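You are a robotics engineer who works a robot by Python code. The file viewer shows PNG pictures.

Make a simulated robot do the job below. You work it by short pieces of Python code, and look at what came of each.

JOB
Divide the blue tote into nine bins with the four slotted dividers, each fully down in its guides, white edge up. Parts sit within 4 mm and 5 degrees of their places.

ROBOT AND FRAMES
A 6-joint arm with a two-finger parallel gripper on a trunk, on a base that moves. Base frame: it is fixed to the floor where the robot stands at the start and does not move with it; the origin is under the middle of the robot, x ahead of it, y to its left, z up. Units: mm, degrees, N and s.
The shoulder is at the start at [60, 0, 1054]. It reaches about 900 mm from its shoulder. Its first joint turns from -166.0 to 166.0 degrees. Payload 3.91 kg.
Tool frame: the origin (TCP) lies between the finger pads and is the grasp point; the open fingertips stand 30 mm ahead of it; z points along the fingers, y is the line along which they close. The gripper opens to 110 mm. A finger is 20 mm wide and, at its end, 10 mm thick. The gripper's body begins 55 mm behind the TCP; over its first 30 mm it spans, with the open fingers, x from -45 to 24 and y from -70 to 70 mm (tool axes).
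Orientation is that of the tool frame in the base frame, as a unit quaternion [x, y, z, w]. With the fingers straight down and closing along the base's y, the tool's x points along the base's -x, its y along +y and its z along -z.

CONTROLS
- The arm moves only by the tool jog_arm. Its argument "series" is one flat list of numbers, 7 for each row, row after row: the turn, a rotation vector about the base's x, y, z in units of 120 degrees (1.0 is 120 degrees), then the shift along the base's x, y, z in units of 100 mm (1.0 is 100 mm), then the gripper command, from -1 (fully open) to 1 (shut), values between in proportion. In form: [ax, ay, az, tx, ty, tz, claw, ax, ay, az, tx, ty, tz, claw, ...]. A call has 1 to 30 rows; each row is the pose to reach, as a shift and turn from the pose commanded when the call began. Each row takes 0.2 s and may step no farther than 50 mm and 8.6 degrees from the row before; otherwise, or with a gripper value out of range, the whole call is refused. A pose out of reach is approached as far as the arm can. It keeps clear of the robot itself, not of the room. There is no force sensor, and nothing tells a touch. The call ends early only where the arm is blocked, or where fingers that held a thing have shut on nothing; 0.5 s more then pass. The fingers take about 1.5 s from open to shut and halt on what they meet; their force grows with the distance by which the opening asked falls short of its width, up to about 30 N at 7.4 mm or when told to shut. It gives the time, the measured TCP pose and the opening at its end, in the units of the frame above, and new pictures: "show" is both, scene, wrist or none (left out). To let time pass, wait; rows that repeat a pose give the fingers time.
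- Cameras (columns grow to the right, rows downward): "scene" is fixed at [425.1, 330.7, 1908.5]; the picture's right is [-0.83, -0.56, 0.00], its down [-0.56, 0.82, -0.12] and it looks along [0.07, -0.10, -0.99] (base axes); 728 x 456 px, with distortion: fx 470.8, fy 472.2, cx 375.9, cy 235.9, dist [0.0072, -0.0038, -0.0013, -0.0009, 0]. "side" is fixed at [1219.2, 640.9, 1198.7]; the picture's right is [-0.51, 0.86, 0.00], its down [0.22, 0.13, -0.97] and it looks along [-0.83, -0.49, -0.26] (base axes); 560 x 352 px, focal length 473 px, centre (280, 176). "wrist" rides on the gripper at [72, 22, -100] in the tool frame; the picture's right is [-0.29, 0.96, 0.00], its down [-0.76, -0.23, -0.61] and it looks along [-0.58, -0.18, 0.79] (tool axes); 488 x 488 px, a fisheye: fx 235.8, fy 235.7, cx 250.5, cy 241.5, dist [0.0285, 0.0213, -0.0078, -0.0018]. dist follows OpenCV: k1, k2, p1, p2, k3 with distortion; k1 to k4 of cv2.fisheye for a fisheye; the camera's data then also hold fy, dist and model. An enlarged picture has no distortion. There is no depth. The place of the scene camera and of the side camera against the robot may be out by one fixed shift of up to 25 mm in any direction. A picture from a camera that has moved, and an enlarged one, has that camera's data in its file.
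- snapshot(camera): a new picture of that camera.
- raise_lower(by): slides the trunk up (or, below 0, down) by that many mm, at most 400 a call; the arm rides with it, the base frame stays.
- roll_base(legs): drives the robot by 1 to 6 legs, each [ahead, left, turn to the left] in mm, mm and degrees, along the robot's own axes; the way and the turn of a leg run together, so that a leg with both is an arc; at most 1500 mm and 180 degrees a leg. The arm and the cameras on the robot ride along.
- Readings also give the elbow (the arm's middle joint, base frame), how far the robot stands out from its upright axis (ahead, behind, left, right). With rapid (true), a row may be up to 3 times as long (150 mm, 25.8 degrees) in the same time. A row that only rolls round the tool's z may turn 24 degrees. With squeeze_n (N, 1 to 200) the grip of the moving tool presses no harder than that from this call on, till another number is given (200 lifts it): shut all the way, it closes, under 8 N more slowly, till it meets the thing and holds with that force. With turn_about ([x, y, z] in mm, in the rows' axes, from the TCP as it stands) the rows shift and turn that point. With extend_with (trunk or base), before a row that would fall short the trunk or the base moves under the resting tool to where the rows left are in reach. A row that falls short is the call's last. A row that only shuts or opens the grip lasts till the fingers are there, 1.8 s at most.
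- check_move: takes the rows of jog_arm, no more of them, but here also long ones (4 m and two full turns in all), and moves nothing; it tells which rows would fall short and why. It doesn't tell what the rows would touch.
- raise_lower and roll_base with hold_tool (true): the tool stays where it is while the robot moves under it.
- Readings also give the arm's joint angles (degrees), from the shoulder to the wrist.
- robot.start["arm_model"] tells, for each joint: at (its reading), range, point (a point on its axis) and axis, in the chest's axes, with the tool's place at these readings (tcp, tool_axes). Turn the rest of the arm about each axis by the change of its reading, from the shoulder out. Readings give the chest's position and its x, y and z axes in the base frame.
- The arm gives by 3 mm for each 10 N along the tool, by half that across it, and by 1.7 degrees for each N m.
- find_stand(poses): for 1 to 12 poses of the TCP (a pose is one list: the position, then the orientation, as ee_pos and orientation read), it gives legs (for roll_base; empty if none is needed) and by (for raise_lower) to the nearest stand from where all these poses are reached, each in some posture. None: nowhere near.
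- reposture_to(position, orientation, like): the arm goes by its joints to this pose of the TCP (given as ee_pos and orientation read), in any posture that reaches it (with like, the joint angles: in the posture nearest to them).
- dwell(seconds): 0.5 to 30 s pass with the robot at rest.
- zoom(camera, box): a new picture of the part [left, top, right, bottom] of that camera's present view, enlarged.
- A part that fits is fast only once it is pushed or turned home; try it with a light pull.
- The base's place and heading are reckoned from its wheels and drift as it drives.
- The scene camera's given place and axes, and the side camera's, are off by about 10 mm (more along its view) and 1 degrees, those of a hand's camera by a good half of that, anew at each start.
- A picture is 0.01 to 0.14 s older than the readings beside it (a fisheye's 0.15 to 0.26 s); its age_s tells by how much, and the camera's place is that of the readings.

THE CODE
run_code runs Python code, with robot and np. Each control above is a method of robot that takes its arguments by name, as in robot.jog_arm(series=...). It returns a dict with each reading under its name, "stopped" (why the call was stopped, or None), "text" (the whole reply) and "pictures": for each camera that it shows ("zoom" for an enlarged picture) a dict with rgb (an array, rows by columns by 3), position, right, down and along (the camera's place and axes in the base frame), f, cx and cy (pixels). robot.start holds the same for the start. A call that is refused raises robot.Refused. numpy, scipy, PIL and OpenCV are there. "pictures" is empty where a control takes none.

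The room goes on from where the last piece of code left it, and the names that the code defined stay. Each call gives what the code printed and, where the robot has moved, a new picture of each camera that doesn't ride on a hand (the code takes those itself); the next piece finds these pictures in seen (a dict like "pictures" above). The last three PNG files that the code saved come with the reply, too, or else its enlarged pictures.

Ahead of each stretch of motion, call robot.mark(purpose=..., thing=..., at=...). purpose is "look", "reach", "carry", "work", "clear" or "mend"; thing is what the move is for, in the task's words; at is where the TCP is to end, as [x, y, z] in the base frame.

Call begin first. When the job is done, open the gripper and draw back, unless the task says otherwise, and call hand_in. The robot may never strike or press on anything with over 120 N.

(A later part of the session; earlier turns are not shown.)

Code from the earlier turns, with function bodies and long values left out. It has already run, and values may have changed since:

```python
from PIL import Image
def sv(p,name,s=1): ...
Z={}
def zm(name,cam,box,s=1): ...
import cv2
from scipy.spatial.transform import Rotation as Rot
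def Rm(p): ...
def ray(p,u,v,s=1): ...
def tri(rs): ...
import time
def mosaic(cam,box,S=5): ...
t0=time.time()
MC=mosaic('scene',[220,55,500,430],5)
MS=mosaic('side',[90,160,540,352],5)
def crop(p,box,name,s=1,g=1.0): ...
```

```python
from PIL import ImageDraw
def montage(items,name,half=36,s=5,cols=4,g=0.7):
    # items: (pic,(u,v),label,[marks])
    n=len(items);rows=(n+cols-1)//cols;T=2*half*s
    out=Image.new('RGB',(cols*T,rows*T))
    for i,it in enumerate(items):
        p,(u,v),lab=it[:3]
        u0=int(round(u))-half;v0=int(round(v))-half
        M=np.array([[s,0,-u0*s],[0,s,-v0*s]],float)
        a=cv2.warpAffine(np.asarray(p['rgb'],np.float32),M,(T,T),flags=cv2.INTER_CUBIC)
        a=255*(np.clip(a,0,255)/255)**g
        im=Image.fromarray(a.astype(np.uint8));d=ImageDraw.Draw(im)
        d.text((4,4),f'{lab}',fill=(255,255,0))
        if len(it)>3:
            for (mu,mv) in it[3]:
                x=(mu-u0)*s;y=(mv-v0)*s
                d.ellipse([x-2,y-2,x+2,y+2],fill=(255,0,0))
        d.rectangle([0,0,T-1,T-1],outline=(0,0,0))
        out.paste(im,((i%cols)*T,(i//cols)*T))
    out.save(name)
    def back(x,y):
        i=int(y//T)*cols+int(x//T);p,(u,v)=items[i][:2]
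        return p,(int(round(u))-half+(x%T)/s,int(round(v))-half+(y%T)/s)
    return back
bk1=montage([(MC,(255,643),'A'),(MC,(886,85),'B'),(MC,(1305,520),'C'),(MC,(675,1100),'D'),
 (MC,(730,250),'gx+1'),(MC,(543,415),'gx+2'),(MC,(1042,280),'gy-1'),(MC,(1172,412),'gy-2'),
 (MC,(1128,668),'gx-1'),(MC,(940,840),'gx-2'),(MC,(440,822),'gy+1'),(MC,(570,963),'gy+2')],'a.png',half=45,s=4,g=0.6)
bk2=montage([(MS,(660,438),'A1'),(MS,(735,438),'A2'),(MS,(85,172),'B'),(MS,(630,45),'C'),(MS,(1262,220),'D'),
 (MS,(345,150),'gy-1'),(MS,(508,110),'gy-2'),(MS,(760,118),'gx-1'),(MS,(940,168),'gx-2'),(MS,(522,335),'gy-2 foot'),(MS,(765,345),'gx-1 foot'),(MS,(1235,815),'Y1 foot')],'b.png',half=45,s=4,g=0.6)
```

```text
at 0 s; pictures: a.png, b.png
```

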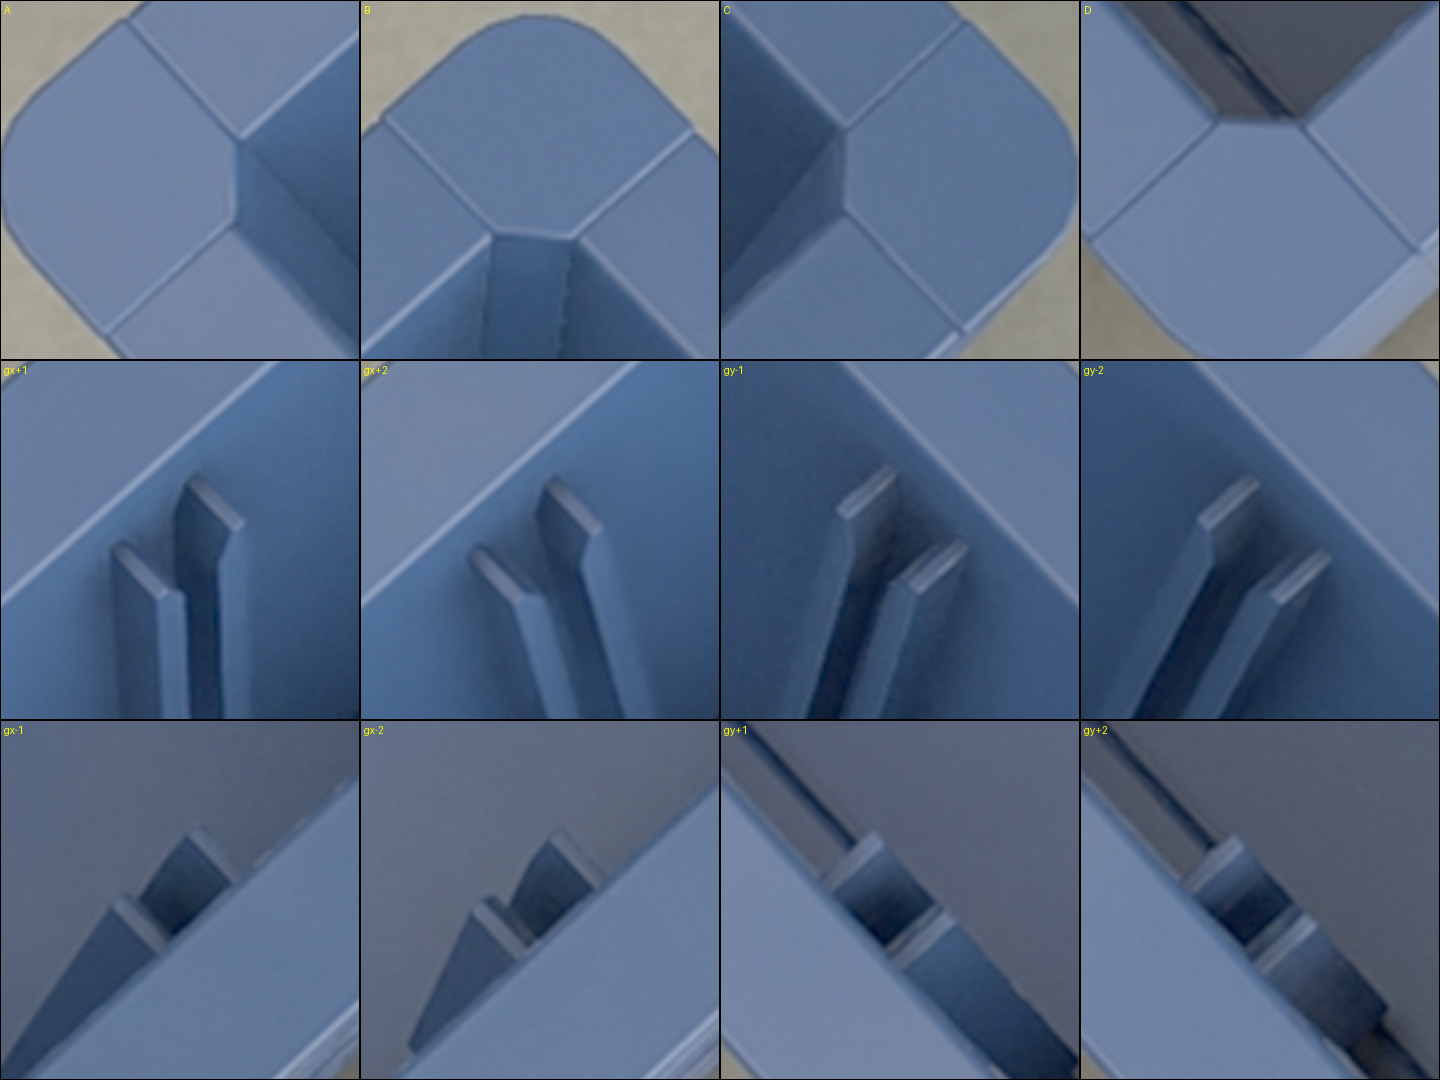

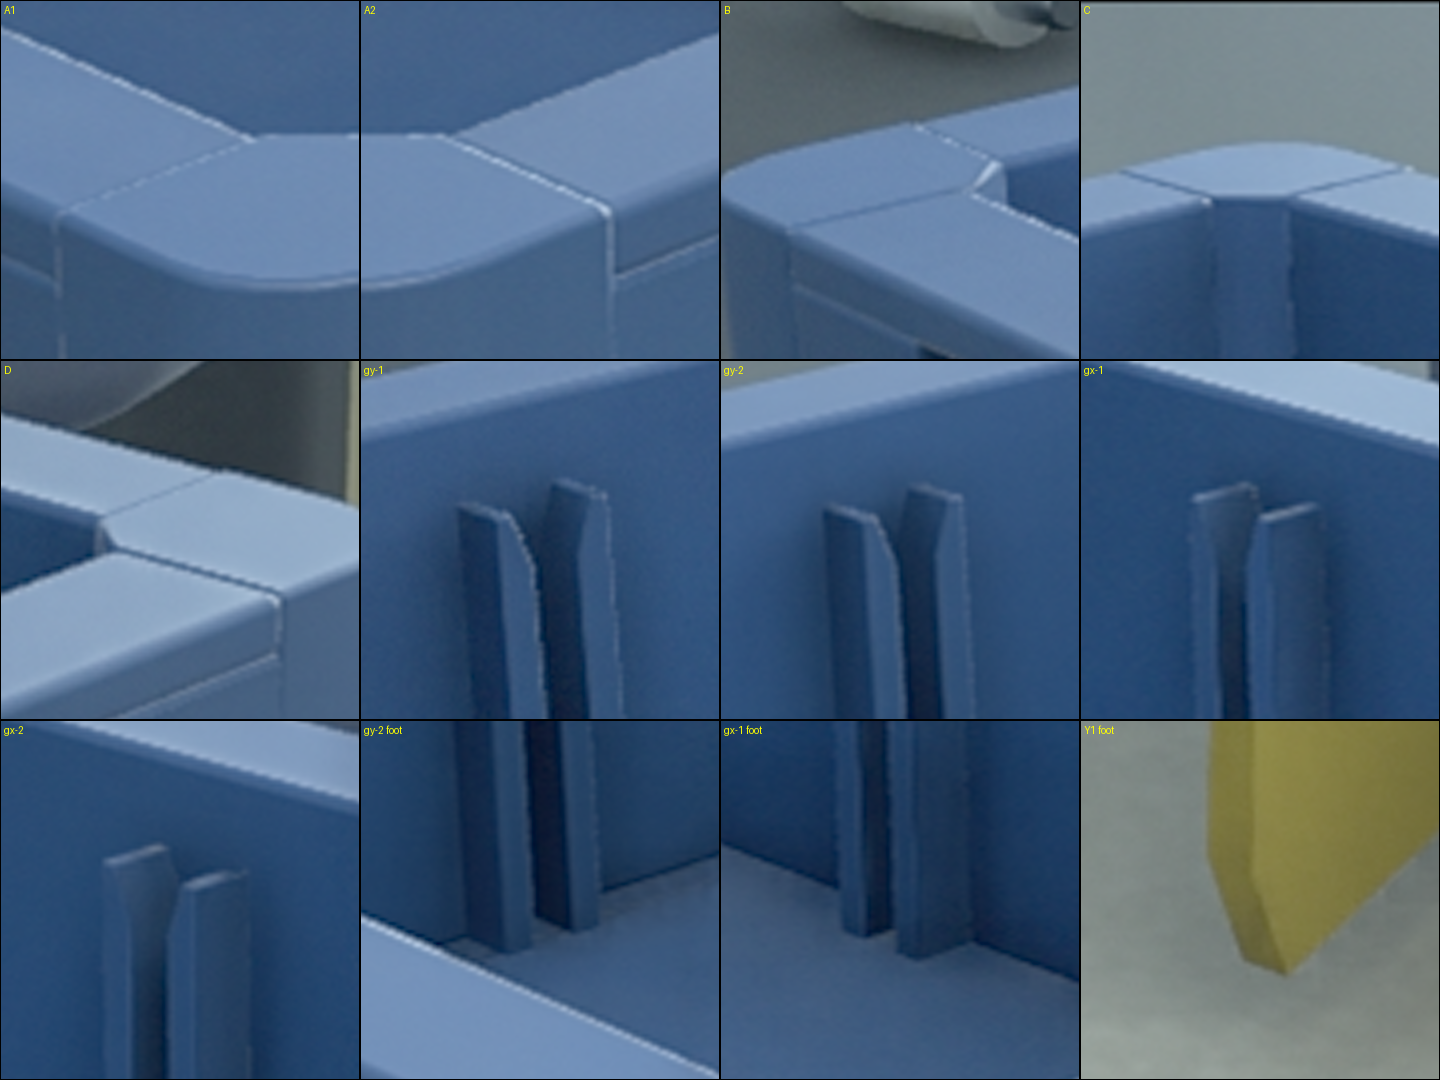

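```python
bk3=montage([(MC,(243,1011),'Y1far'),(MC,(904,1549),'Y1near'),(MC,(151,1122),'Y2far'),(MC,(812,1666),'Y2near'),
(MC,(151,1311),'O1far'),(MC,(625,1704),'O1near'),(MC,(57,1426),'O2far'),(MC,(531,1823),'O2near'),
(MC,(524,1240),'Y1s1'),(MC,(727,1405),'Y1s2'),(MC,(323,1263),'Y2s1'),(MC,(525,1429),'Y2s2'),
(MC,(374,1446),'O1s1'),(MC,(515,1562),'O1s2'),(MC,(227,1505),'O2s1'),(MC,(368,1623),'O2s2')],'a.png',half=20,s=7,g=1.0)
bk4=montage([(MS,(1240,497),'Y1far'),(MS,(1672,185),'Y1near'),(MS,(1434,552),'Y2far'),(MS,(1824,211),'Y2near'),
(MS,(1716,540),'O1far'),(MS,(1953,278),'O1near'),(MS,(1948,600),'O2far'),(MS,(2138,312),'O2near'),
(MS,(1422,890),'Y2foot'),(MS,(1693,875),'O1foot'),(MS,(1561,598),'Y2s1'),(MS,(1818,582),'O1s1')],'b.png',half=20,s=7,g=1.2)
```

```text
at 0 s; pictures: a.png, b.png
```

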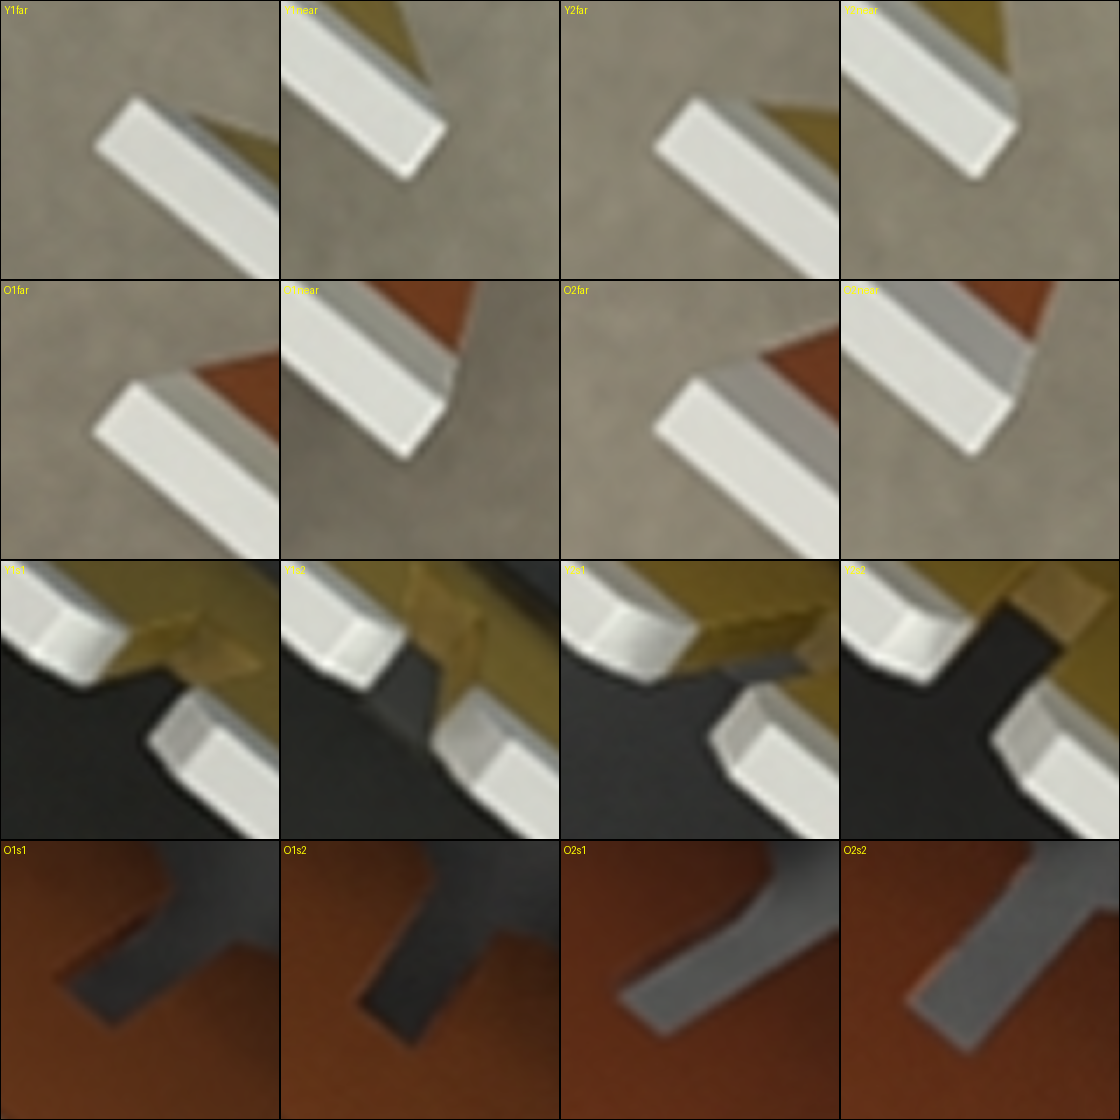

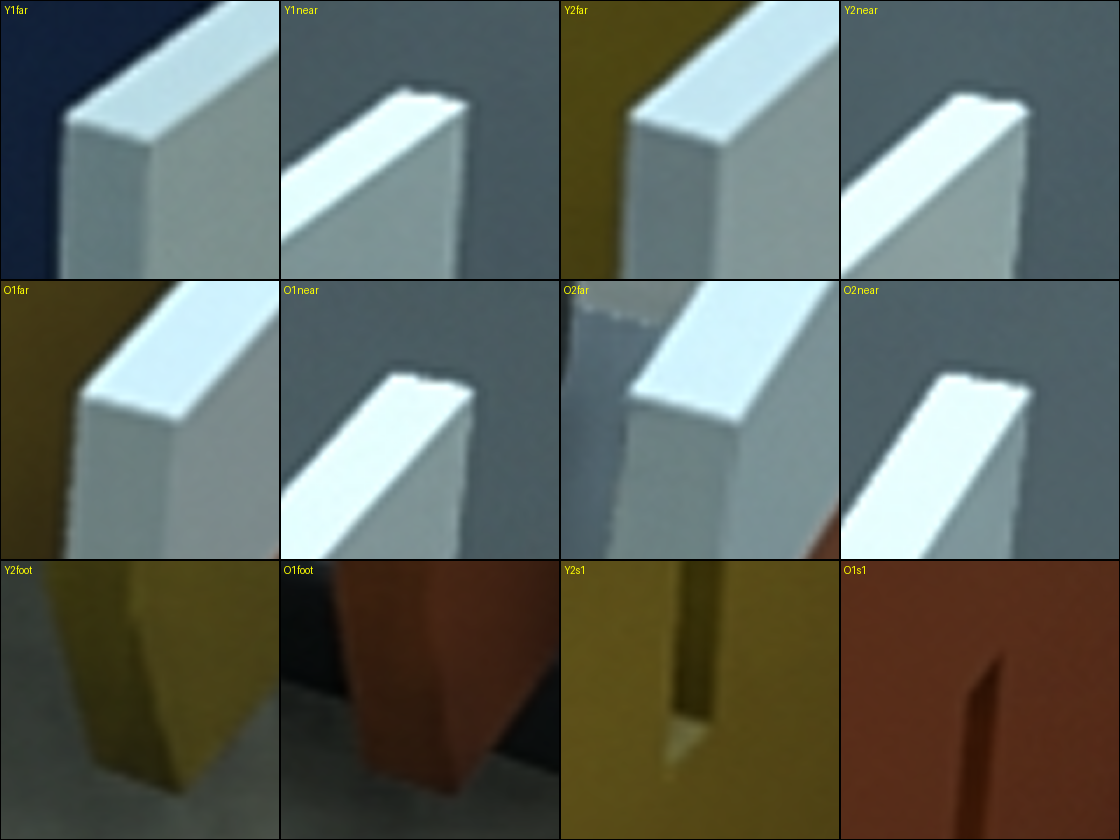

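```python
P={};PR={}   # value, prior (mean,sigma)
def par(n,v,s=None):
    P[n]=float(v)
    if s is not None: PR[n]=(float(v),s)
for c,sp,sr in (('scene',12,1.0),('side',12,1.0),('wrist',6,0.6)):
    for a in 'xyz': par(c+'_p'+a,0,sp);par(c+'_r'+a,0,sr)
    par(c+'_f',0,0.003)
for a in 'xyz': par('sh'+a,0,13)
for n,v in dict(tx=566,ty=122,tyaw=-13.4,tz=936,ix=130,iy=180,ox=148,oy=198,lx=124,ly=174,g1=-85,g2=25,h1=20,h2=-55,gz=-12,gw=5,gdx=123,gdy=173,gwx=130,gwy=180,fl=-135,gi=2.5,go=5.5,
  LY=358,LO=258,th=4,dz=915,H=115,ch=4,chz=10,sY1=25,sY2=-85,sf=5,sO1=20,sO2=-55,sw=2.4,sOz=-55,sx=-16,sy1=47,sy2=26,sz=-64).items(): par(n,v,50)
par('po',0.3,0.7);par('fw',10,0.4);par('fz',30,0.3)
for k,(x,y) in dict(Y1=(478,412),Y2=(483,471),O1=(488,531),O2=(493,590)).items():
    par(k+'x',x,100);par(k+'y',y,100);par(k+'yaw',-4.8,10);par(k+'lean',0,0.7)
def Rz(d): return Rot.from_euler('z',d,degrees=True).as_matrix()
def rv(v): return cv2.Rodrigues(np.radians(np.array(v,float)))[0]
POSE={}
def addpose(n,r,sp=0.3,sr=0.1):
    POSE[n]=dict(p=np.array(r['ee_pos'],float),R=Rot.from_quat(r['orientation']).as_matrix(),gap=r['finger_gap'])
    for a in 'xyz': par(n+'_p'+a,0,sp);par(n+'_r'+a,0,sr)
def v3(P,n): return np.array([P[n+'x'],P[n+'y'],P[n+'z']])
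def tpose(P,n): return POSE[n]['p']+v3(P,n+'_p'), rv(v3(P,n+'_r'))@POSE[n]['R']
addpose('p0',robot.start)
w0=robot.start['pictures']['wrist']
Wp=POSE['p0']['R'].T@(w0['position']-POSE['p0']['p']);WR=Rm(w0)@POSE['p0']['R'];print(Wp,WR)
def orth(M):
    u,s,vt=np.linalg.svd(M);return u@vt
WR=orth(WR)
CAM0={c:(np.array(robot.start['pictures'][c]['position'],float),orth(Rm(robot.start['pictures'][c]))) for c in ('scene','side')}
def campose(P,cam):
    if cam in CAM0:
        p,R=CAM0[cam];return p+v3(P,cam+'_p')+v3(P,'sh'),rv(v3(P,cam+'_r'))@R,1+P[cam+'_f']
    tp,tR=tpose(P,cam)
    return tp+tR@(Wp+v3(P,'wrist_p')),rv(v3(P,'wrist_r'))@WR@tR.T,1+P['wrist_f']
def proj(P,cam,pic,X):
    p,R,k=campose(P,cam);c=(np.atleast_2d(X)-p)@R.T
    return np.squeeze(np.c_[pic['cx']+k*pic['f']*c[:,0]/c[:,2],pic['cy']+k*pic['f']*c[:,1]/c[:,2]])
def tote(P,x,y,z,t='t'): return np.array([P[t+'x'],P[t+'y'],P['tz']])+rv([0,0,P[t+'yaw']])@np.array([x,y,z])
def div(P,k,a,b,z): return np.array([P[k+'x'],P[k+'y'],P['dz']])+rv([0,0,P[k+'yaw']])@rv([P[k+'lean'],0,0])@np.array([a,b,z])
def tool(P,n,x,y,z):
    p,R=tpose(P,n);return p+R@np.array([x,y,z])
def tip(P,n,sx,sy): return tool(P,n,sx*P['fw'],sy*(POSE[n]['gap']/2+P['po']),P['fz'])
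OBS=[]
def ob(cam,pic_uv,expr,sig=0.7):
    pic,uv=pic_uv
    OBS.append((cam,dict(f=pic['f'],cx=pic['cx'],cy=pic['cy']),np.array(uv,float),compile(expr,'e','eval'),sig,expr))
def sc(n,u,v,s=2): return Z[n],((u+0.5)/s-0.5,(v+0.5)/s-0.5)
SG=dict(A=(1,1),B=(1,-1),C=(-1,-1),D=(-1,1))
def seams(cam,bk,c,lo,li,si,so,t='t'):
    a,b=SG[c]
    if lo: ob(cam,bk(*lo),f"tote(P,{a}*ox,{b}*ly,0,'{t}')",1.0)
    if li: ob(cam,bk(*li),f"tote(P,{a}*ix,{b}*ly,0,'{t}')")
    if si: ob(cam,bk(*si),f"tote(P,{a}*lx,{b}*iy,0,'{t}')")
    if so: ob(cam,bk(*so),f"tote(P,{a}*lx,{b}*oy,0,'{t}')",1.0)
seams('scene',bk1,'A',(128,22),(240,138),(235,223),(107,333))
seams('scene',bk1,'B',(385,119),(493,235),(576,238),(694,131))
seams('scene',bk1,'C',(965,330),(846,209),(846,127),(964,21))
seams('scene',bk1,'D',(1420,251),(1302,124),(1218,121),(1090,241))
seams('side',bk2,'A',(62,214),(254,139),(447,138),(608,212))
seams('side',bk2,'B',(792,228),(973,193),(999,163),(915,125))
seams('side',bk2,'C',(1405,168),(1290,197),(1210,198),(1122,172))
seams('side',bk2,'D',(222,471),(102,519),(116,550),(280,598))
def gx(cam,bk,s,g,m,p,wm=None,wp=None):
    ob(cam,bk(*m),f"tote(P,{s}*gdx,{g}-gw,gz)");ob(cam,bk(*p),f"tote(P,{s}*gdx,{g}+gw,gz)")
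    if wm: ob(cam,bk(*wm),f"tote(P,{s}*gwx,{g}-gw,gz)",1);ob(cam,bk(*wp),f"tote(P,{s}*gwx,{g}+gw,gz)",1)
def gy(cam,bk,s,g,p,m,wp=None,wm=None):
    ob(cam,bk(*m),f"tote(P,{g}-gw,{s}*gdy,gz)");ob(cam,bk(*p),f"tote(P,{g}+gw,{s}*gdy,gz)")
    if wm: ob(cam,bk(*wm),f"tote(P,{g}-gw,{s}*gwy,gz)",1);ob(cam,bk(*wp),f"tote(P,{g}+gw,{s}*gwy,gz)",1)
gx('scene',bk1,1,'g1',(239,526),(164,594),(193,478),(119,546))
gx('scene',bk1,1,'g2',(597,530),(521,598),(552,481),(476,549))
gy('scene',bk1,-1,'h1',(843,514),(913,587),(891,470),(963,543))
gy('scene',bk1,-1,'h2',(1204,524),(1275,598),(1253,480),(1325,553))
gx('scene',bk1,-1,'g1',(194,832),(119,901));gx('scene',bk1,-1,'g2',(556,834),(478,905))
gy('scene',bk1,1,'h1',(876,838),(949,916));gy('scene',bk1,1,'h2',(1237,841),(1311,921))
gy('side',bk2,-1,'h1',(503,515),(600,492),(464,504),(560,481))
gy('side',bk2,-1,'h2',(869,518),(955,496),(830,508),(916,485))
gx('side',bk2,-1,'g1',(1198,498),(1266,518),(1250,485),(1317,505))
gx('side',bk2,-1,'g2',(110,862),(190,884),(163,848),(242,872))
for uv,e in (((502,954),'h2+go'),((531,947),'h2+gi'),((573,933),'h2-gi'),((598,926),'h2-go')): ob('side',bk2(*uv),f"tote(P,{e},-gdy,fl)",1)
for uv,e in (((843,931),'g1-go'),((864,937),'g1-gi'),((898,953),'g1+gi'),((918,960),'g1+go')): ob('side',bk2(*uv),f"tote(P,-gdx,{e},fl)",1)
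def ends(cam,bk,k,fm,fp,nm,np_):
    L='L'+k[0]
    for uv,a,b in ((fm,1,-1),(fp,1,1),(nm,-1,-1),(np_,-1,1)):
        if uv: ob(cam,bk(*uv),f"div(P,'{k}',{a}*{L}/2,{b}*th/2,0)",0.5)
ends('scene',bk3,'Y1',(136,96),(94,146),(448,126),(407,182));ends('scene',bk3,'Y2',(696,96),(653,147),(1019,126),(976,182))
ends('scene',bk3,'O1',(135,380),(92,431),(447,405),(405,461));ends('scene',bk3,'O2',(696,377),(652,428),(1015,403),(972,459))
ends('side',bk4,'Y1',(65,117),(151,142),(402,89),(469,104));ends('side',bk4,'Y2',(630,117),(722,145),(960,93),(1031,108))
ends('side',bk4,'O1',(79,393),(180,420),(396,373),(475,389));ends('side',bk4,'O2',(629,392),(739,423),(946,372),(1033,388))
for k,e,pts in (('Y1','sY1',((72,599),(33,650),(218,723),(178,776))),('Y1','sY2',((361,613),(321,666),(511,739),(471,792))),('Y2','-sY2',((626,598),(585,650),(771,723),(730,775))),('Y2','-sY1',((913,607),(872,660),(1063,737),(1022,790)))):
    for uv,(a,b) in zip(pts,((1,-1),(1,1),(-1,-1),(-1,1))): ob('scene',bk3(*uv),f"div(P,'{k}',{e}+{a}*sf,{b}*th/2,0)")
for k,e,pts in (('O1','sO1',((53,978),(112,1029))),('O1','sO2',((357,1002),(418,1051))),('O2','-sO2',((607,988),(665,1038))),('O2','-sO1',((906,1000),(968,1054)))):
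    for uv,a in zip(pts,(1,-1)): ob('scene',bk3(*uv),f"div(P,'{k}',{e}+{a}*sw,-th/2,sOz)")
ob('side',bk4(1003,652),"div(P,'O1',sO1-sw,th/2,sOz)");ob('side',bk4(968,695),"div(P,'O1',sO1+sw,th/2,sOz)")
ob('side',bk2(1288,975),"div(P,'Y1',LY/2-ch,th/2,-H)");ob('side',bk2(1244,959),"div(P,'Y1',LY/2-ch,-th/2,-H)")
ob('side',bk2(1254,875),"div(P,'Y1',LY/2,th/2,chz-H)",1);ob('side',bk2(1208,858),"div(P,'Y1',LY/2,-th/2,chz-H)",1)
ob('side',bk4(183,796),"div(P,'Y2',LY/2-ch,th/2,-H)");ob('side',bk4(96,763),"div(P,'Y2',LY/2-ch,-th/2,-H)")
ob('side',bk4(458,797),"div(P,'O1',LO/2-ch,th/2,-H)");ob('side',bk4(362,768),"div(P,'O1',LO/2-ch,-th/2,-H)")
ob('side',sc('s_grip0',257,612),"tip(P,'p0',-1,-1)",1);ob('side',sc('s_grip0',279,609),"tip(P,'p0',1,-1)",1);ob('side',sc('s_grip0',735,626),"tip(P,'p0',-1,1)",1)
for uv,e in (((305,206),'-sy1'),((394,205),'-sy2'),((617,201),'sy2'),((712,200),'sy1')): ob('side',sc('s_grip0',*uv),f"tool(P,'p0',sx,{e},sz)",1)
ob('scene',sc('c_grip0',521,207),"tip(P,'p0',-1,-1)",1)
for uv,e in (((660,378),'-sy1'),((574,521),'-sy2'),((365,872),'sy2')): ob('scene',sc('c_grip0',*uv),f"tool(P,'p0',sx,{e},sz)",1)
ENV=dict(tote=tote,div=div,tool=tool,tip=tip,np=np)
class Track(dict):
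    def __init__(s,d): super().__init__(d);s.used=set()
    def __getitem__(s,k):
        v=dict.__getitem__(s,k);s.used.add(k);return v
def ores(Q,o):
    cam,pic,uv,code,sig,expr=o
    ENV['P']=Q
    X=eval(code,ENV,Q)
    q=proj(Q,cam,pic,X)
    if q.ndim==2:  # point on line
        d=q[1]-q[0];d/=np.linalg.norm(d);e=uv-q[0]
        return np.array([(d[0]*e[1]-d[1]*e[0])/sig])
    return (q-uv)/sig
def solve(it=5,show=8):
    global COV,NAMES
    NAMES=list(P);idx={n:i for i,n in enumerate(NAMES)}
    deps=[]
    for o in OBS:
        T=Track(P);ores(T,o);deps.append(sorted(T.used))
    for _ in range(it):
        A=np.zeros((len(P),len(P)));b=np.zeros(len(P));rs=[]
        for o,dp in zip(OBS,deps):
            r=ores(P,o);J=np.zeros((len(r),len(dp)))
            for j,n in enumerate(dp):
                v=P[n];P[n]=v+1e-4;J[:,j]=(ores(P,o)-r)/1e-4;P[n]=v
            nr=np.linalg.norm(r);w=1 if nr<2.5 or _==0 else 2.5/nr
            ii=[idx[n] for n in dp];A[np.ix_(ii,ii)]+=w*J.T@J;b[ii]-=w*J.T@r;rs.append(nr)
        for n,(m,s) in PR.items(): A[idx[n],idx[n]]+=1/s**2;b[idx[n]]-=(P[n]-m)/s**2
        d=np.linalg.solve(A,b)
        for n,x in zip(NAMES,d): P[n]+=x
        if np.abs(d).max()<0.005: break
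    COV=np.linalg.inv(A)
    rs=np.array([np.linalg.norm(ores(P,o)) for o in OBS]);print('rms',np.sqrt((rs**2).mean()).round(2),len(rs))
    for i in np.argsort(-rs)[:show]: print('  ',i,OBS[i][0],OBS[i][5],(ores(P,OBS[i])*OBS[i][4]).round(1))
def rep(*pre):
    print('  '.join(f"{n}={P[n]:.{4 if n.endswith('_f') else 2}f}±{np.sqrt(COV[i,i]):.2f}" for i,n in enumerate(NAMES) if not pre or n.startswith(pre)))
solve(8);rep()
```

```text
[  70.8          21.6995564  -100.24359956] [[-0.2906      0.95679889 -0.0015136 ]
 [-0.7592     -0.23161674 -0.60813798]
 [-0.5823     -0.17571285  0.79375301]]
rms 0.54 157
   21 side tote(P,1*ix,-1*ly,0,'t') [-1.1 -0.8]
   17 side tote(P,1*ix,1*ly,0,'t') [ 1.1 -0. ]
   24 side tote(P,-1*ox,-1*ly,0,'t') [1.2 0.4]
   8 scene tote(P,-1*ox,-1*ly,0,'t') [-1.3  0.2]
   113 scene div(P,'Y1',sY1+1*sf,1*th/2,0) [-0.6  0.5]
   9 scene tote(P,-1*ix,-1*ly,0,'t') [-0.4  0.7]
   27 side tote(P,-1*lx,-1*oy,0,'t') [-1.1  0.1]
   72 side tote(P,h2+go,-gdy,fl) [1.1 0.2]
scene_px=2.95±7.39  scene_rx=0.63±0.05  scene_py=-0.92±7.24  scene_ry=-0.37±0.09  scene_pz=-8.57±8.32  scene_rz=-0.78±0.25  scene_f=-0.0007±0.00  side_px=1.68±8.99  side_rx=0.26±0.02  side_py=1.89±7.75  side_ry=0.47±0.24  side_pz=0.51±7.41  side_rz=-0.36±0.07  side_f=0.0007±0.00  wrist_px=0.00±6.00  wrist_rx=0.00±0.60  wrist_py=0.00±6.00  wrist_ry=0.00±0.60  wrist_pz=0.00±6.00  wrist_rz=0.00±0.60  wrist_f=0.0000±0.00  shx=5.43±8.39  shy=1.15±7.46  shz=-9.46±7.60  tx=566.13±4.04  ty=120.13±2.99  tyaw=-13.71±0.25  tz=918.38±1.83  ix=129.60±1.14  iy=180.42±1.59  ox=147.19±1.30  oy=198.06±1.75  lx=123.31±1.08  ly=174.03±1.53  g1=-84.65±0.76  g2=24.91±0.26  h1=23.97±0.24  h2=-57.71±0.52  gz=-9.73±0.16  gw=5.62±0.08  gdx=121.52±1.07  gdy=172.39±1.52  gwx=128.88±1.14  gwy=179.58±1.59  fl=-123.61±1.11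  gi=2.90±0.28  go=6.42±0.29  LY=357.82±3.13  LO=256.16±2.24  th=3.90±0.06  dz=898.77±1.99  H=111.44±1.03  ch=6.04±0.47  chz=11.67±0.39  sY1=25.01±0.25  sY2=-84.65±0.75  sf=5.77±0.09  sO1=23.81±0.26  sO2=-57.58±0.53  sw=2.45±0.10  sOz=-55.28±0.52  sx=-23.80±0.61  sy1=45.68±0.45  sy2=25.02±0.27  sz=-64.11±0.94  po=0.53±0.49  fw=9.89±0.37  fz=29.99±0.30  Y1x=479.31±3.28  Y1y=412.45±1.61  Y1yaw=-5.12±0.25  Y1lean=0.02±0.13  Y2x=484.69±3.38  Y2y=472.02±1.81  Y2yaw=-5.13±0.25  Y2lean=0.01±0.13  O1x=489.99±3.49  O1y=531.55±2.11  O1yaw=-5.12±0.25  O1lean=-0.01±0.09  O2x=495.31±3.62  O2y=591.14±2.49  O2yaw=-5.12±0.25  O2lean=0.03±0.18  p0_px=-0.00±0.30  p0_rx=0.03±0.08  p0_py=-0.00±0.30  p0_ry=-0.00±0.10  p0_pz=0.01±0.30  p0_rz=0.00±0.10
at 0 s; pictures: none, as the robot has not moved
```

```python
R0=np.diag([-1.,1,-1])
CMD=dict(p=np.array(robot.start['ee_pos'],float),R=R0.copy(),c=-1.0)
def claw(g): return float(np.clip(1-2*g/110.,-1,1))
def Rt(psi): return Rz(psi)@R0
def rows_from(poses):
    out=[]
    prev=np.zeros(3)
    for p,R,c in poses:
        r=Rot.from_matrix(R@CMD['R'].T).as_rotvec(degrees=True)
        n=np.linalg.norm(r)
        if n>90:
            alt=r*(n-360)/n
            if np.linalg.norm(alt-prev)<np.linalg.norm(r-prev): r=alt
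        prev=r
        out+=list(r/120)+list((np.array(p)-CMD['p'])/100)+[c]
    return [float(x) for x in out]
def yaw_of(R): 
    M=R@R0.T;return np.degrees(np.arctan2(M[1,0],M[0,0]))
def stat(poses):
    ps=np.array([CMD['p']]+[p for p,_,_ in poses]);Rs=[CMD['R']]+[R for _,R,_ in poses]
    return len(poses),np.linalg.norm(np.diff(ps,axis=0),axis=1).max().round(1),round(max(np.degrees(Rot.from_matrix(a@b.T).magnitude()) for a,b in zip(Rs[1:],Rs[:-1])),1)
LOG=[]
def go(poses,**kw):
    global last
    print('rows,step,turn',stat(poses))
    r=robot.jog_arm(series=rows_from(poses),**kw)
    CMD['p'],CMD['R'],CMD['c']=np.array(poses[-1][0],float),poses[-1][1],poses[-1][2]
    last=r;LOG.append((CMD['p'].copy(),CMD['R'].copy(),r))
    Rr=Rot.from_quat(r['orientation']).as_matrix()
    print('stopped',r['stopped'],'t',r['t'],'pos',r['ee_pos'],'err',(np.array(r['ee_pos'])-CMD['p']).round(2),'rot err',Rot.from_matrix(Rr@CMD['R'].T).as_rotvec(degrees=True).round(2),'gap',r['finger_gap'],'j',r['joint angles'],'chest',r['chest position'])
    return r
def ease(s): return 0.5-0.5*np.cos(np.pi*np.clip(s,0,1))
def line(p,R=None,c=None,n=6,frm=None):
    p0,Ra,c0=frm if frm else (CMD['p'],CMD['R'],CMD['c'])
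    R=Ra if R is None else R;c=c0 if c is None else c
    w=Rot.from_matrix(R@Ra.T).as_rotvec(degrees=True)
    return [(p0+(np.array(p)-p0)*ease(i/n),rv(w*ease(i/n))@Ra,c0+(c-c0)*min(1,1.3*i/n)) for i in range(1,n+1)]
tgt=np.array([P['Y1x'],P['Y1y'],P['dz']+55])
n=14;p0=CMD['p'];p1=np.array([tgt[0],tgt[1],1100.])
poses=[]
for i in range(1,n+1):
    s=ease(i/n);poses.append(((1-s)**2*p0+2*s*(1-s)*p1+s*s*tgt,Rt(P['Y1yaw']*s),-1+(claw(36)+1)*min(1,i/9)))
print(stat(poses))
if stat(poses)[1]>49:
    n=16;poses=[]
    for i in range(1,n+1):
        s=ease(i/n);poses.append(((1-s)**2*p0+2*s*(1-s)*p1+s*s*tgt,Rt(P['Y1yaw']*s),-1+(claw(36)+1)*min(1,i/9)))
print(robot.check_move(series=rows_from(poses))['text'])
robot.mark(purpose='reach',thing='first long (yellow) divider',at=[float(tgt[0]),float(tgt[1]),P['dz']-8])
r=go(poses,show='wrist')
addpose('p1',r)
sv(r['pictures']['wrist'],'w.png',2)
```

```text
(14, np.float64(56.6), np.float64(0.6))
every row is in reach
rows,step,turn (16, np.float64(49.8), np.float64(0.5))
stopped None t 4.3 pos [478.8, 409.4, 955.5] err [-0.51 -3.05  1.73] rot err [-0.11  0.01  0.42] gap 36.5 j [-44.3, 53.6, 0.0, 54.6, -0.1, 71.9, 49.2] chest [1.7, 1.6, 1053.4]
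at 4 s; pictures: scene, side, w.png
```

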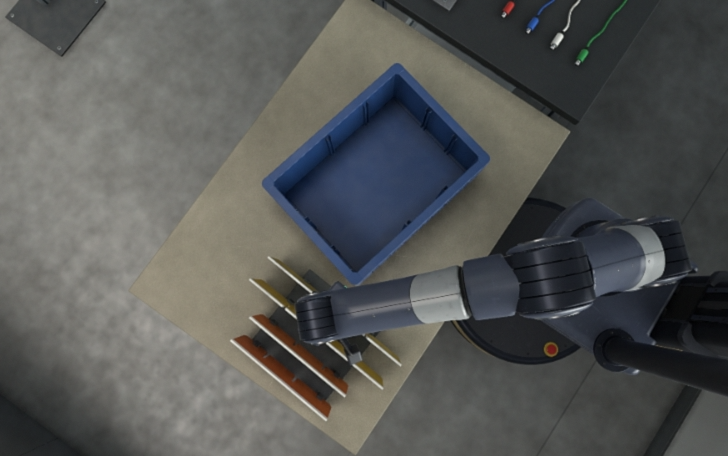

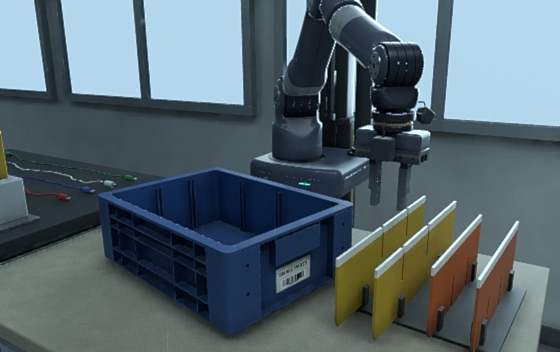

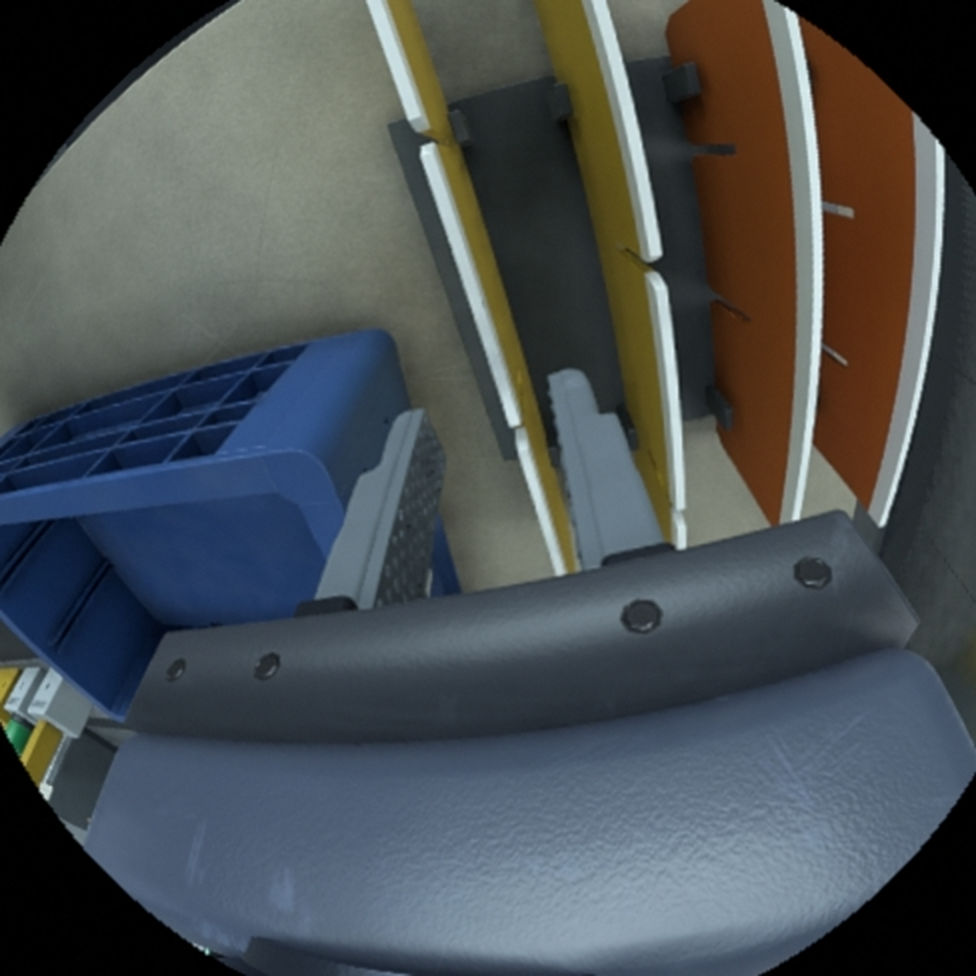

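```python
print(r['text'])
w=r['pictures']['wrist']
print(POSE['p1']['R'].T@(w['position']-POSE['p1']['p']),Rm(w)@POSE['p1']['R'])
s=robot.snapshot(camera='wrist');print(s['text'],s['pictures']['wrist']['position'])
S1=mosaic('side',[340,110,450,220],5);crop(S1,[0,0,550,550],'a.png',2,0.7)
zm('w1a','wrist',[180,150,340,290],2)
zm('w1b','wrist',[170,20,350,170],2)
```

```text
t: 4.3
ee_pos: [478.8, 409.4, 955.5]
orientation: [0.041, 0.999, -0.001, 0.0]
finger_gap: 36.5
joint angles: [-44.3, 53.6, 0.0, 54.6, -0.1, 71.9, 49.2]
elbow: [257.8, 190.5, 1296.6]
joints allow a turn about the tool's z of: [120.0, -220.0]
trunk travel left (down, up): [-494.0, 96.0]
robot x, y, heading: [0.5, 1.5, -0.0]
stands out: [534.0, 296.0, 468.0, 296.0]
chest position: [1.7, 1.6, 1053.4]
chest axes: [[1.0, 0.0, -0.0007], [0.0, 1.0, -0.0014], [0.0007, 0.0014, 1.0]]
[ 70.8548826   22.06896866 -99.65011909] [[-0.29149218  0.9566075   0.001212  ]
 [-0.75868336 -0.23042378 -0.60937845]
 [-0.58265737 -0.17857111  0.79280628]]
taken [ 410.   437.4 1055.1]
w1a (488, 488, 3) 659.9 212.8 312.5
w1b (488, 488, 3) 436.7 214.7 616.3
at 4 s; pictures: a.png, w1a.png, w1b.png
```

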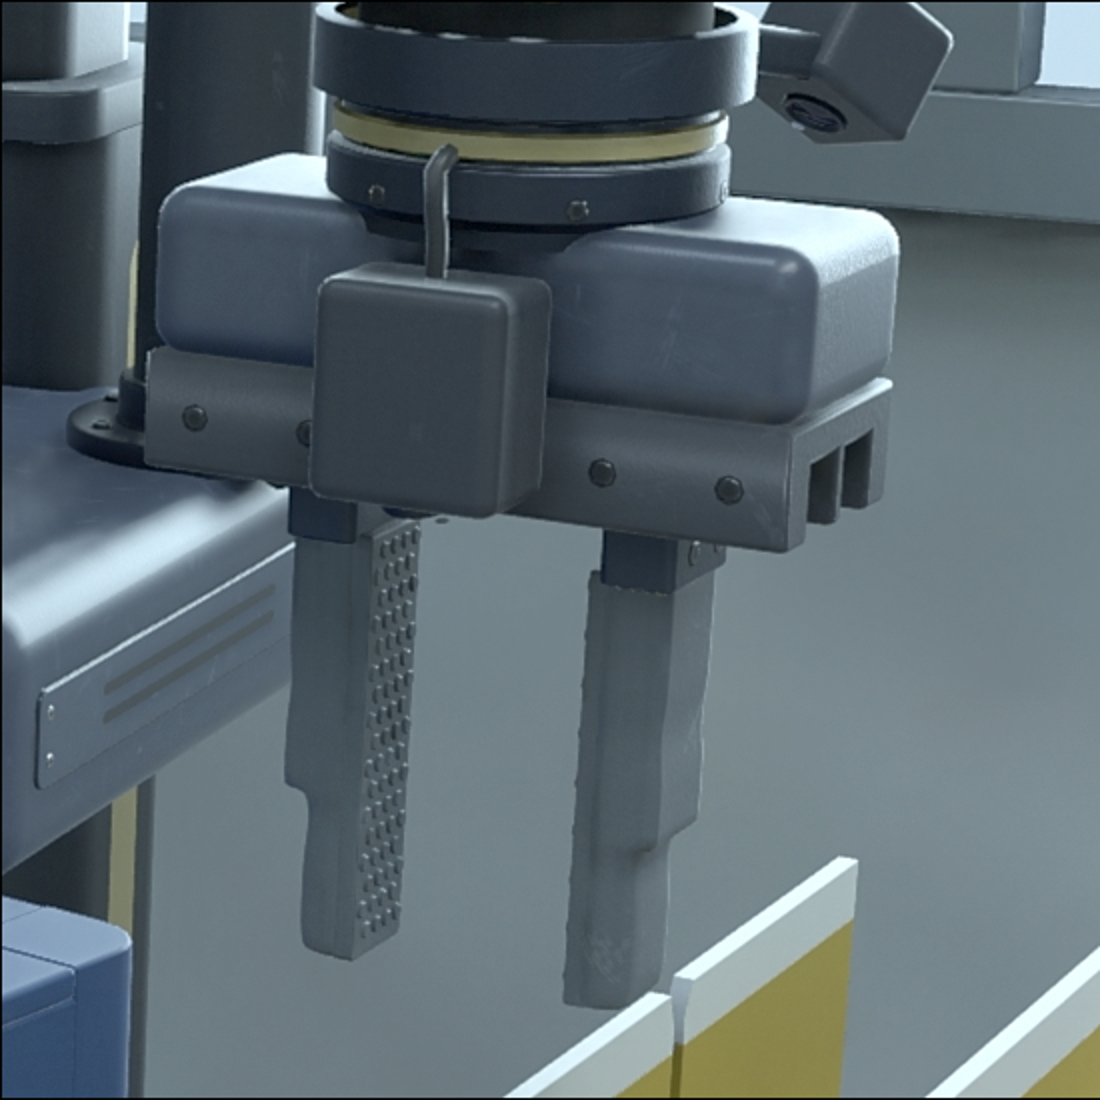

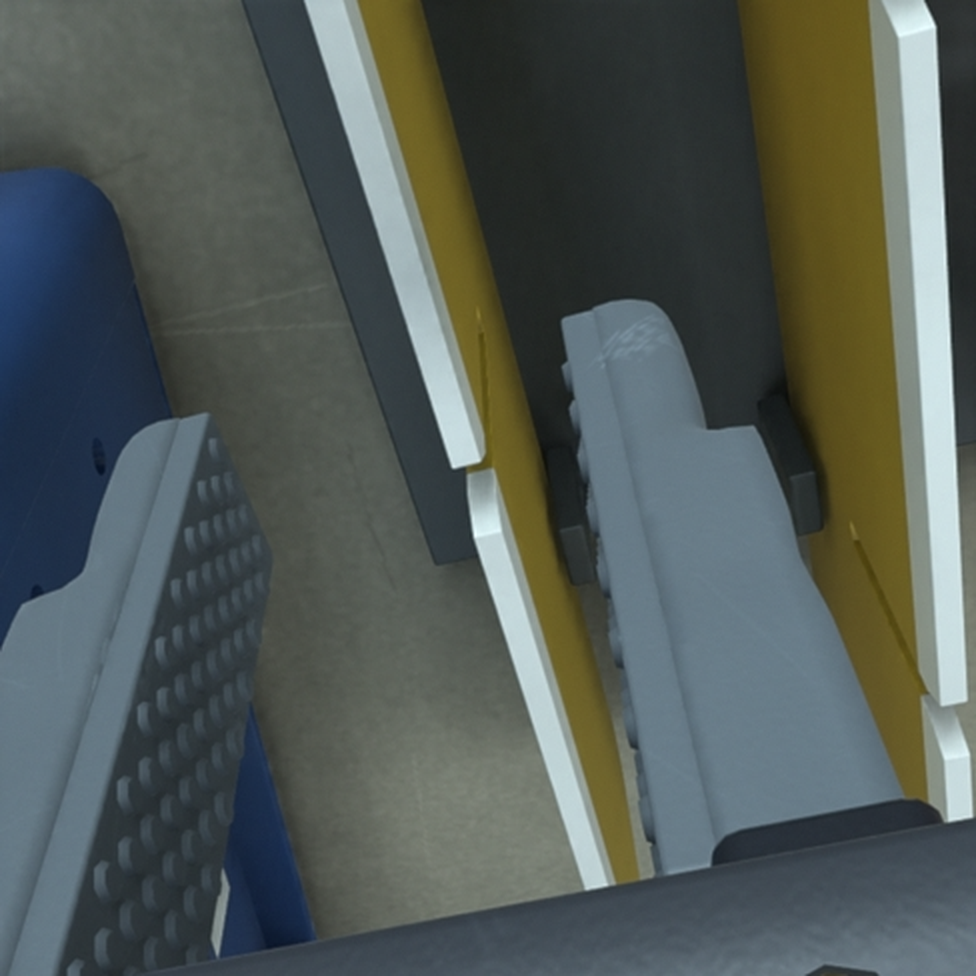

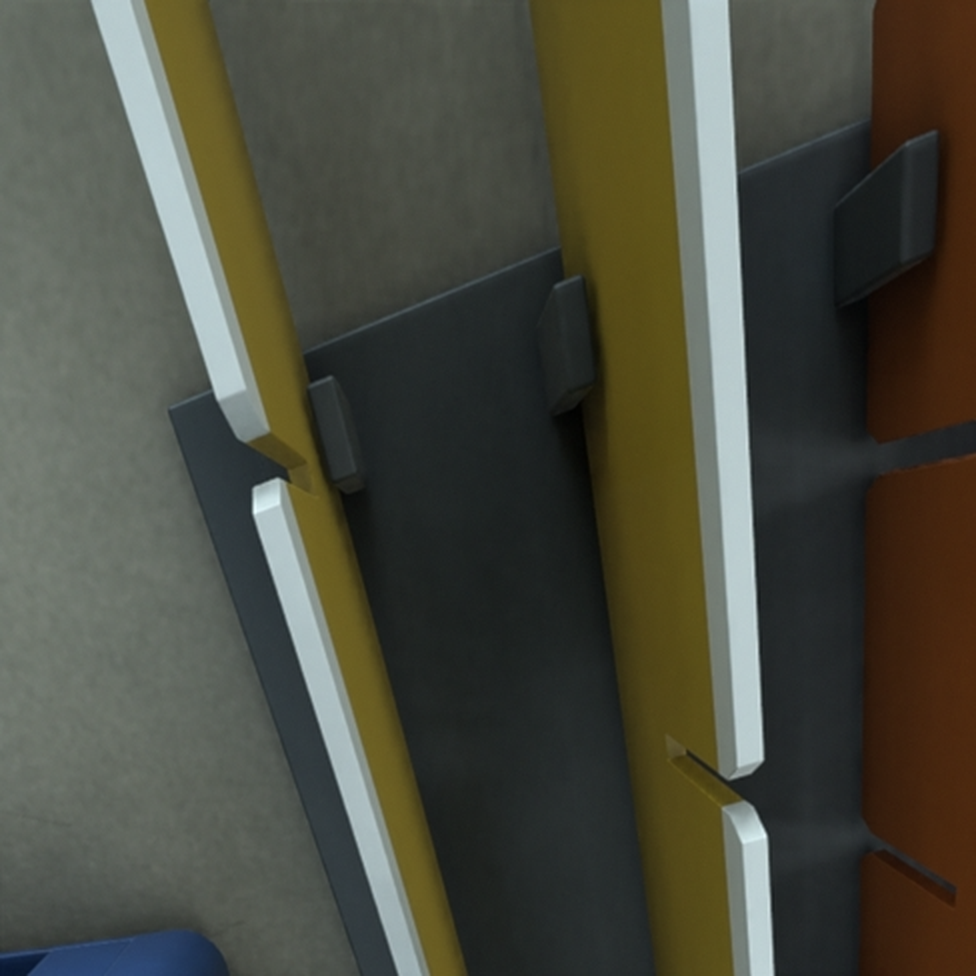

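```python
print(r['orientation'])
def pk(p,u,v,s=2,l=0,t=0): return p,(l+(u+0.5)/s-0.5,t+(v+0.5)/s-0.5)
# nominal wrist mount
a=np.radians(16.92);WR=np.array([[-np.sin(a),np.cos(a),0],[-0.7933*np.cos(a),-0.7933*np.sin(a),-0.6088],[-0.6088*np.cos(a),-0.6088*np.sin(a),0.7933]]);WR=orth(WR);Wp=np.array([70.8,21.85,-100.])
def setpose(n,r,w,new=True):
    if new: addpose(n,r,0.4,0.08)
    Rc=orth(Rm(w)).T@WR;pc=np.array(w['position'])-Rc@Wp
    Rr=Rot.from_quat(r['orientation']).as_matrix()
    print(n,'cam-derived minus reading',(pc-np.array(r['ee_pos'])).round(2),Rot.from_matrix(Rc@Rr.T).as_rotvec(degrees=True).round(2),'| tilt',Rot.from_matrix(Rc@Rt(yaw_of(Rc)).T).as_rotvec(degrees=True).round(2),'yaw',round(yaw_of(Rc),2))
    POSE[n]['p']=pc;POSE[n]['R']=Rc
setpose('p0',robot.start,w0);setpose('p1',r,w)
for uv,e in (((352,961),"tip(P,'p1',-1,-1)"),((398,929),"tip(P,'p1',1,-1)"),((563,1003),"tip(P,'p1',-1,1)"),((194,417),"tool(P,'p1',sx,-sy1,sz)"),((602,472),"tool(P,'p1',sx,sy2,sz)"),((729,489),"tool(P,'p1',sx,sy1,sz)")): ob('side',pk(S1,*uv),e,0.8)
for uv,e in (((561,319),"tip(P,'p1',1,1)"),((207,412),"tip(P,'p1',1,-1)"),((272,556),"tip(P,'p1',-1,-1)")): ob('p1',sc('w1a',*uv),e,1)
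def slot(cam,n,k,e,pts):
    for uv,(a,b) in zip(pts,((-1,-1),(-1,1),(1,-1),(1,1))):
        if uv: ob(cam,sc(n,*uv),f"div(P,'{k}',{e}+{a}*sf,{b}*th/2,0)",0.8)
slot('p1','w1a','Y1','sY1',((452,468),(481,463),(475,537),(501,533)))
slot('p1','w1a','Y2','-sY1',(None,None,(898,38),(935,29)))
slot('p1','w1a','Y2','-sY2',((940,706),(966,702),(946,760),(970,756)))
slot('p1','w1b','Y1','sY2',((216,402),(246,390),(254,516),(283,507)))
slot('p1','w1b','Y2','-sY1',((737,769),(763,763),(742,842),(767,837)))
ob('p0',sc('w_rack0',443,167),"tip(P,'p0',1,1)",1)
for k,a,b in (('Y1',(252,569),(268,567)),('Y2',(463,535),(480,532))):
    ob('p0',sc('w_rack0',*a),f"div(P,'{k}',-LY/2,-th/2,0)",1.2);ob('p0',sc('w_rack0',*b),f"div(P,'{k}',-LY/2,th/2,0)",1.2)
solve(8);rep()
zm('w1c','wrist',[90,195,190,285],2);zm('w1d','wrist',[375,200,460,285],2)
def overlay(cam,pic,exprs,name,s=2,g=0.7,box=None):
    a=255*(np.clip(np.asarray(pic['rgb'],float),0,255)/255)**g
    l=t=0
    if box: l,t,rr,b=box;a=a[t:b,l:rr]
    im=Image.fromarray(a.astype(np.uint8));im=im.resize((int(im.width*s),int(im.height*s)),Image.BICUBIC);d=ImageDraw.Draw(im);ENV['P']=P
    for e in exprs:
        q=(proj(P,cam,pic,eval(e,ENV,P))-[l,t]+0.5)*s-0.5
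        if q.ndim==2: d.line([tuple(x) for x in q],fill=(255,0,0))
        else: d.ellipse([q[0]-2,q[1]-2,q[0]+2,q[1]+2],fill=(255,0,0));print(e,q.round(0))
    im.save(name)
overlay('p1',Z['w1c'],["tote(P,-ox,ly,0)","tote(P,-ix,ly,0)","tote(P,-lx,iy,0)","tote(P,-lx,oy,0)"],'w1c.png')
overlay('p1',Z['w1d'],["div(P,'O2',LO/2,th/2,0)","div(P,'O2',LO/2,-th/2,0)"],'w1d.png')
```

```text
[0.041, 0.999, -0.001, 0.0]
p0 cam-derived minus reading [-0.02  0.04  0.19] [0.09 0.02 0.02] | tilt [-0.02  0.02  0.  ] yaw 0.02
p1 cam-derived minus reading [-0.03  0.05 -0.29] [-0.08 -0.01 -0.03] | tilt [-0.19 -0.01 -0.  ] yaw -4.73
rms 0.72 189
   158 side tip(P,'p1',1,-1) [1.5 1.2]
   165 p1 tip(P,'p1',-1,-1) [-1.3  2. ]
   159 side tip(P,'p1',-1,1) [1.6 0.4]
   21 side tote(P,1*ix,-1*ly,0,'t') [-1.1 -0.8]
   182 p1 div(P,'Y2',-sY1+1*sf,-1*th/2,0) [0.2 1.3]
   164 p1 tip(P,'p1',1,-1) [-1.   1.3]
   176 p1 div(P,'Y1',sY2+-1*sf,-1*th/2,0) [1.3 0.2]
   181 p1 div(P,'Y2',-sY1+-1*sf,1*th/2,0) [ 0.2 -1.3]
scene_px=3.39±7.20  scene_rx=0.63±0.05  scene_py=-0.83±7.14  scene_ry=-0.43±0.08  scene_pz=-8.64±7.25  scene_rz=-0.79±0.08  scene_f=-0.0022±0.00  side_px=1.60±7.22  side_rx=0.25±0.02  side_py=1.60±7.17  side_ry=0.48±0.08  side_pz=0.33±7.15  side_rz=-0.36±0.03  side_f=-0.0007±0.00  wrist_px=-3.27±0.38  wrist_rx=0.07±0.12  wrist_py=0.53±0.34  wrist_ry=-0.29±0.12  wrist_pz=6.33±0.50  wrist_rz=0.54±0.12  wrist_f=0.0003±0.00  shx=5.86±7.15  shy=0.89±7.13  shz=-9.75±7.16  tx=566.27±0.62  ty=119.14±0.63  tyaw=-13.72±0.08  tz=917.91±0.48  ix=129.80±0.23  iy=180.77±0.32  ox=147.42±0.27  oy=198.45±0.36  lx=123.50±0.21  ly=174.37±0.30  g1=-84.80±0.19  g2=24.98±0.15  h1=24.03±0.13  h2=-57.79±0.15  gz=-9.73±0.13  gw=5.63±0.06  gdx=121.72±0.21  gdy=172.71±0.30  gwx=129.10±0.27  gwy=179.93±0.36  fl=-123.83±0.29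  gi=2.91±0.28  go=6.43±0.28  LY=358.38±0.55  LO=256.54±0.40  th=3.90±0.05  dz=898.27±0.48  H=111.60±0.39  ch=6.05±0.47  chz=11.69±0.37  sY1=25.00±0.10  sY2=-84.89±0.16  sf=5.76±0.04  sO1=23.85±0.16  sO2=-57.67±0.19  sw=2.46±0.10  sOz=-55.39±0.20  sx=-23.93±0.36  sy1=45.78±0.16  sy2=25.03±0.14  sz=-64.34±0.38  po=0.78±0.10  fw=9.68±0.12  fz=29.98±0.30  Y1x=479.35±0.41  Y1y=411.95±0.39  Y1yaw=-5.13±0.08  Y1lean=0.05±0.13  Y2x=484.75±0.43  Y2y=471.63±0.41  Y2yaw=-5.14±0.08  Y2lean=0.03±0.13  O1x=490.06±0.47  O1y=531.27±0.46  O1yaw=-5.14±0.08  O1lean=-0.01±0.09  O2x=495.41±0.52  O2y=590.93±0.51  O2yaw=-5.15±0.08  O2lean=0.01±0.18  p0_px=-0.06±0.38  p0_rx=-0.00±0.07  p0_py=-0.28±0.37  p0_ry=-0.08±0.07  p0_pz=-0.18±0.34  p0_rz=-0.05±0.07  p1_px=0.05±0.38  p1_rx=0.08±0.06  p1_py=0.28±0.37  p1_ry=0.08±0.07  p1_pz=0.20±0.34  p1_rz=-0.02±0.07
w1c (488, 488, 3) 901.3 723.6 250.7
w1d (488, 488, 3) 801.5 -462.7 239.2
tote(P,-ox,ly,0) [447. 389.]
tote(P,-ix,ly,0) [534. 544.]
tote(P,-lx,iy,0) [626. 588.]
tote(P,-lx,oy,0) [805. 570.]
div(P,'O2',LO/2,th/2,0) [703. 657.]
div(P,'O2',LO/2,-th/2,0) [669. 663.]
at 4 s; pictures: w1c.png, w1d.png
```

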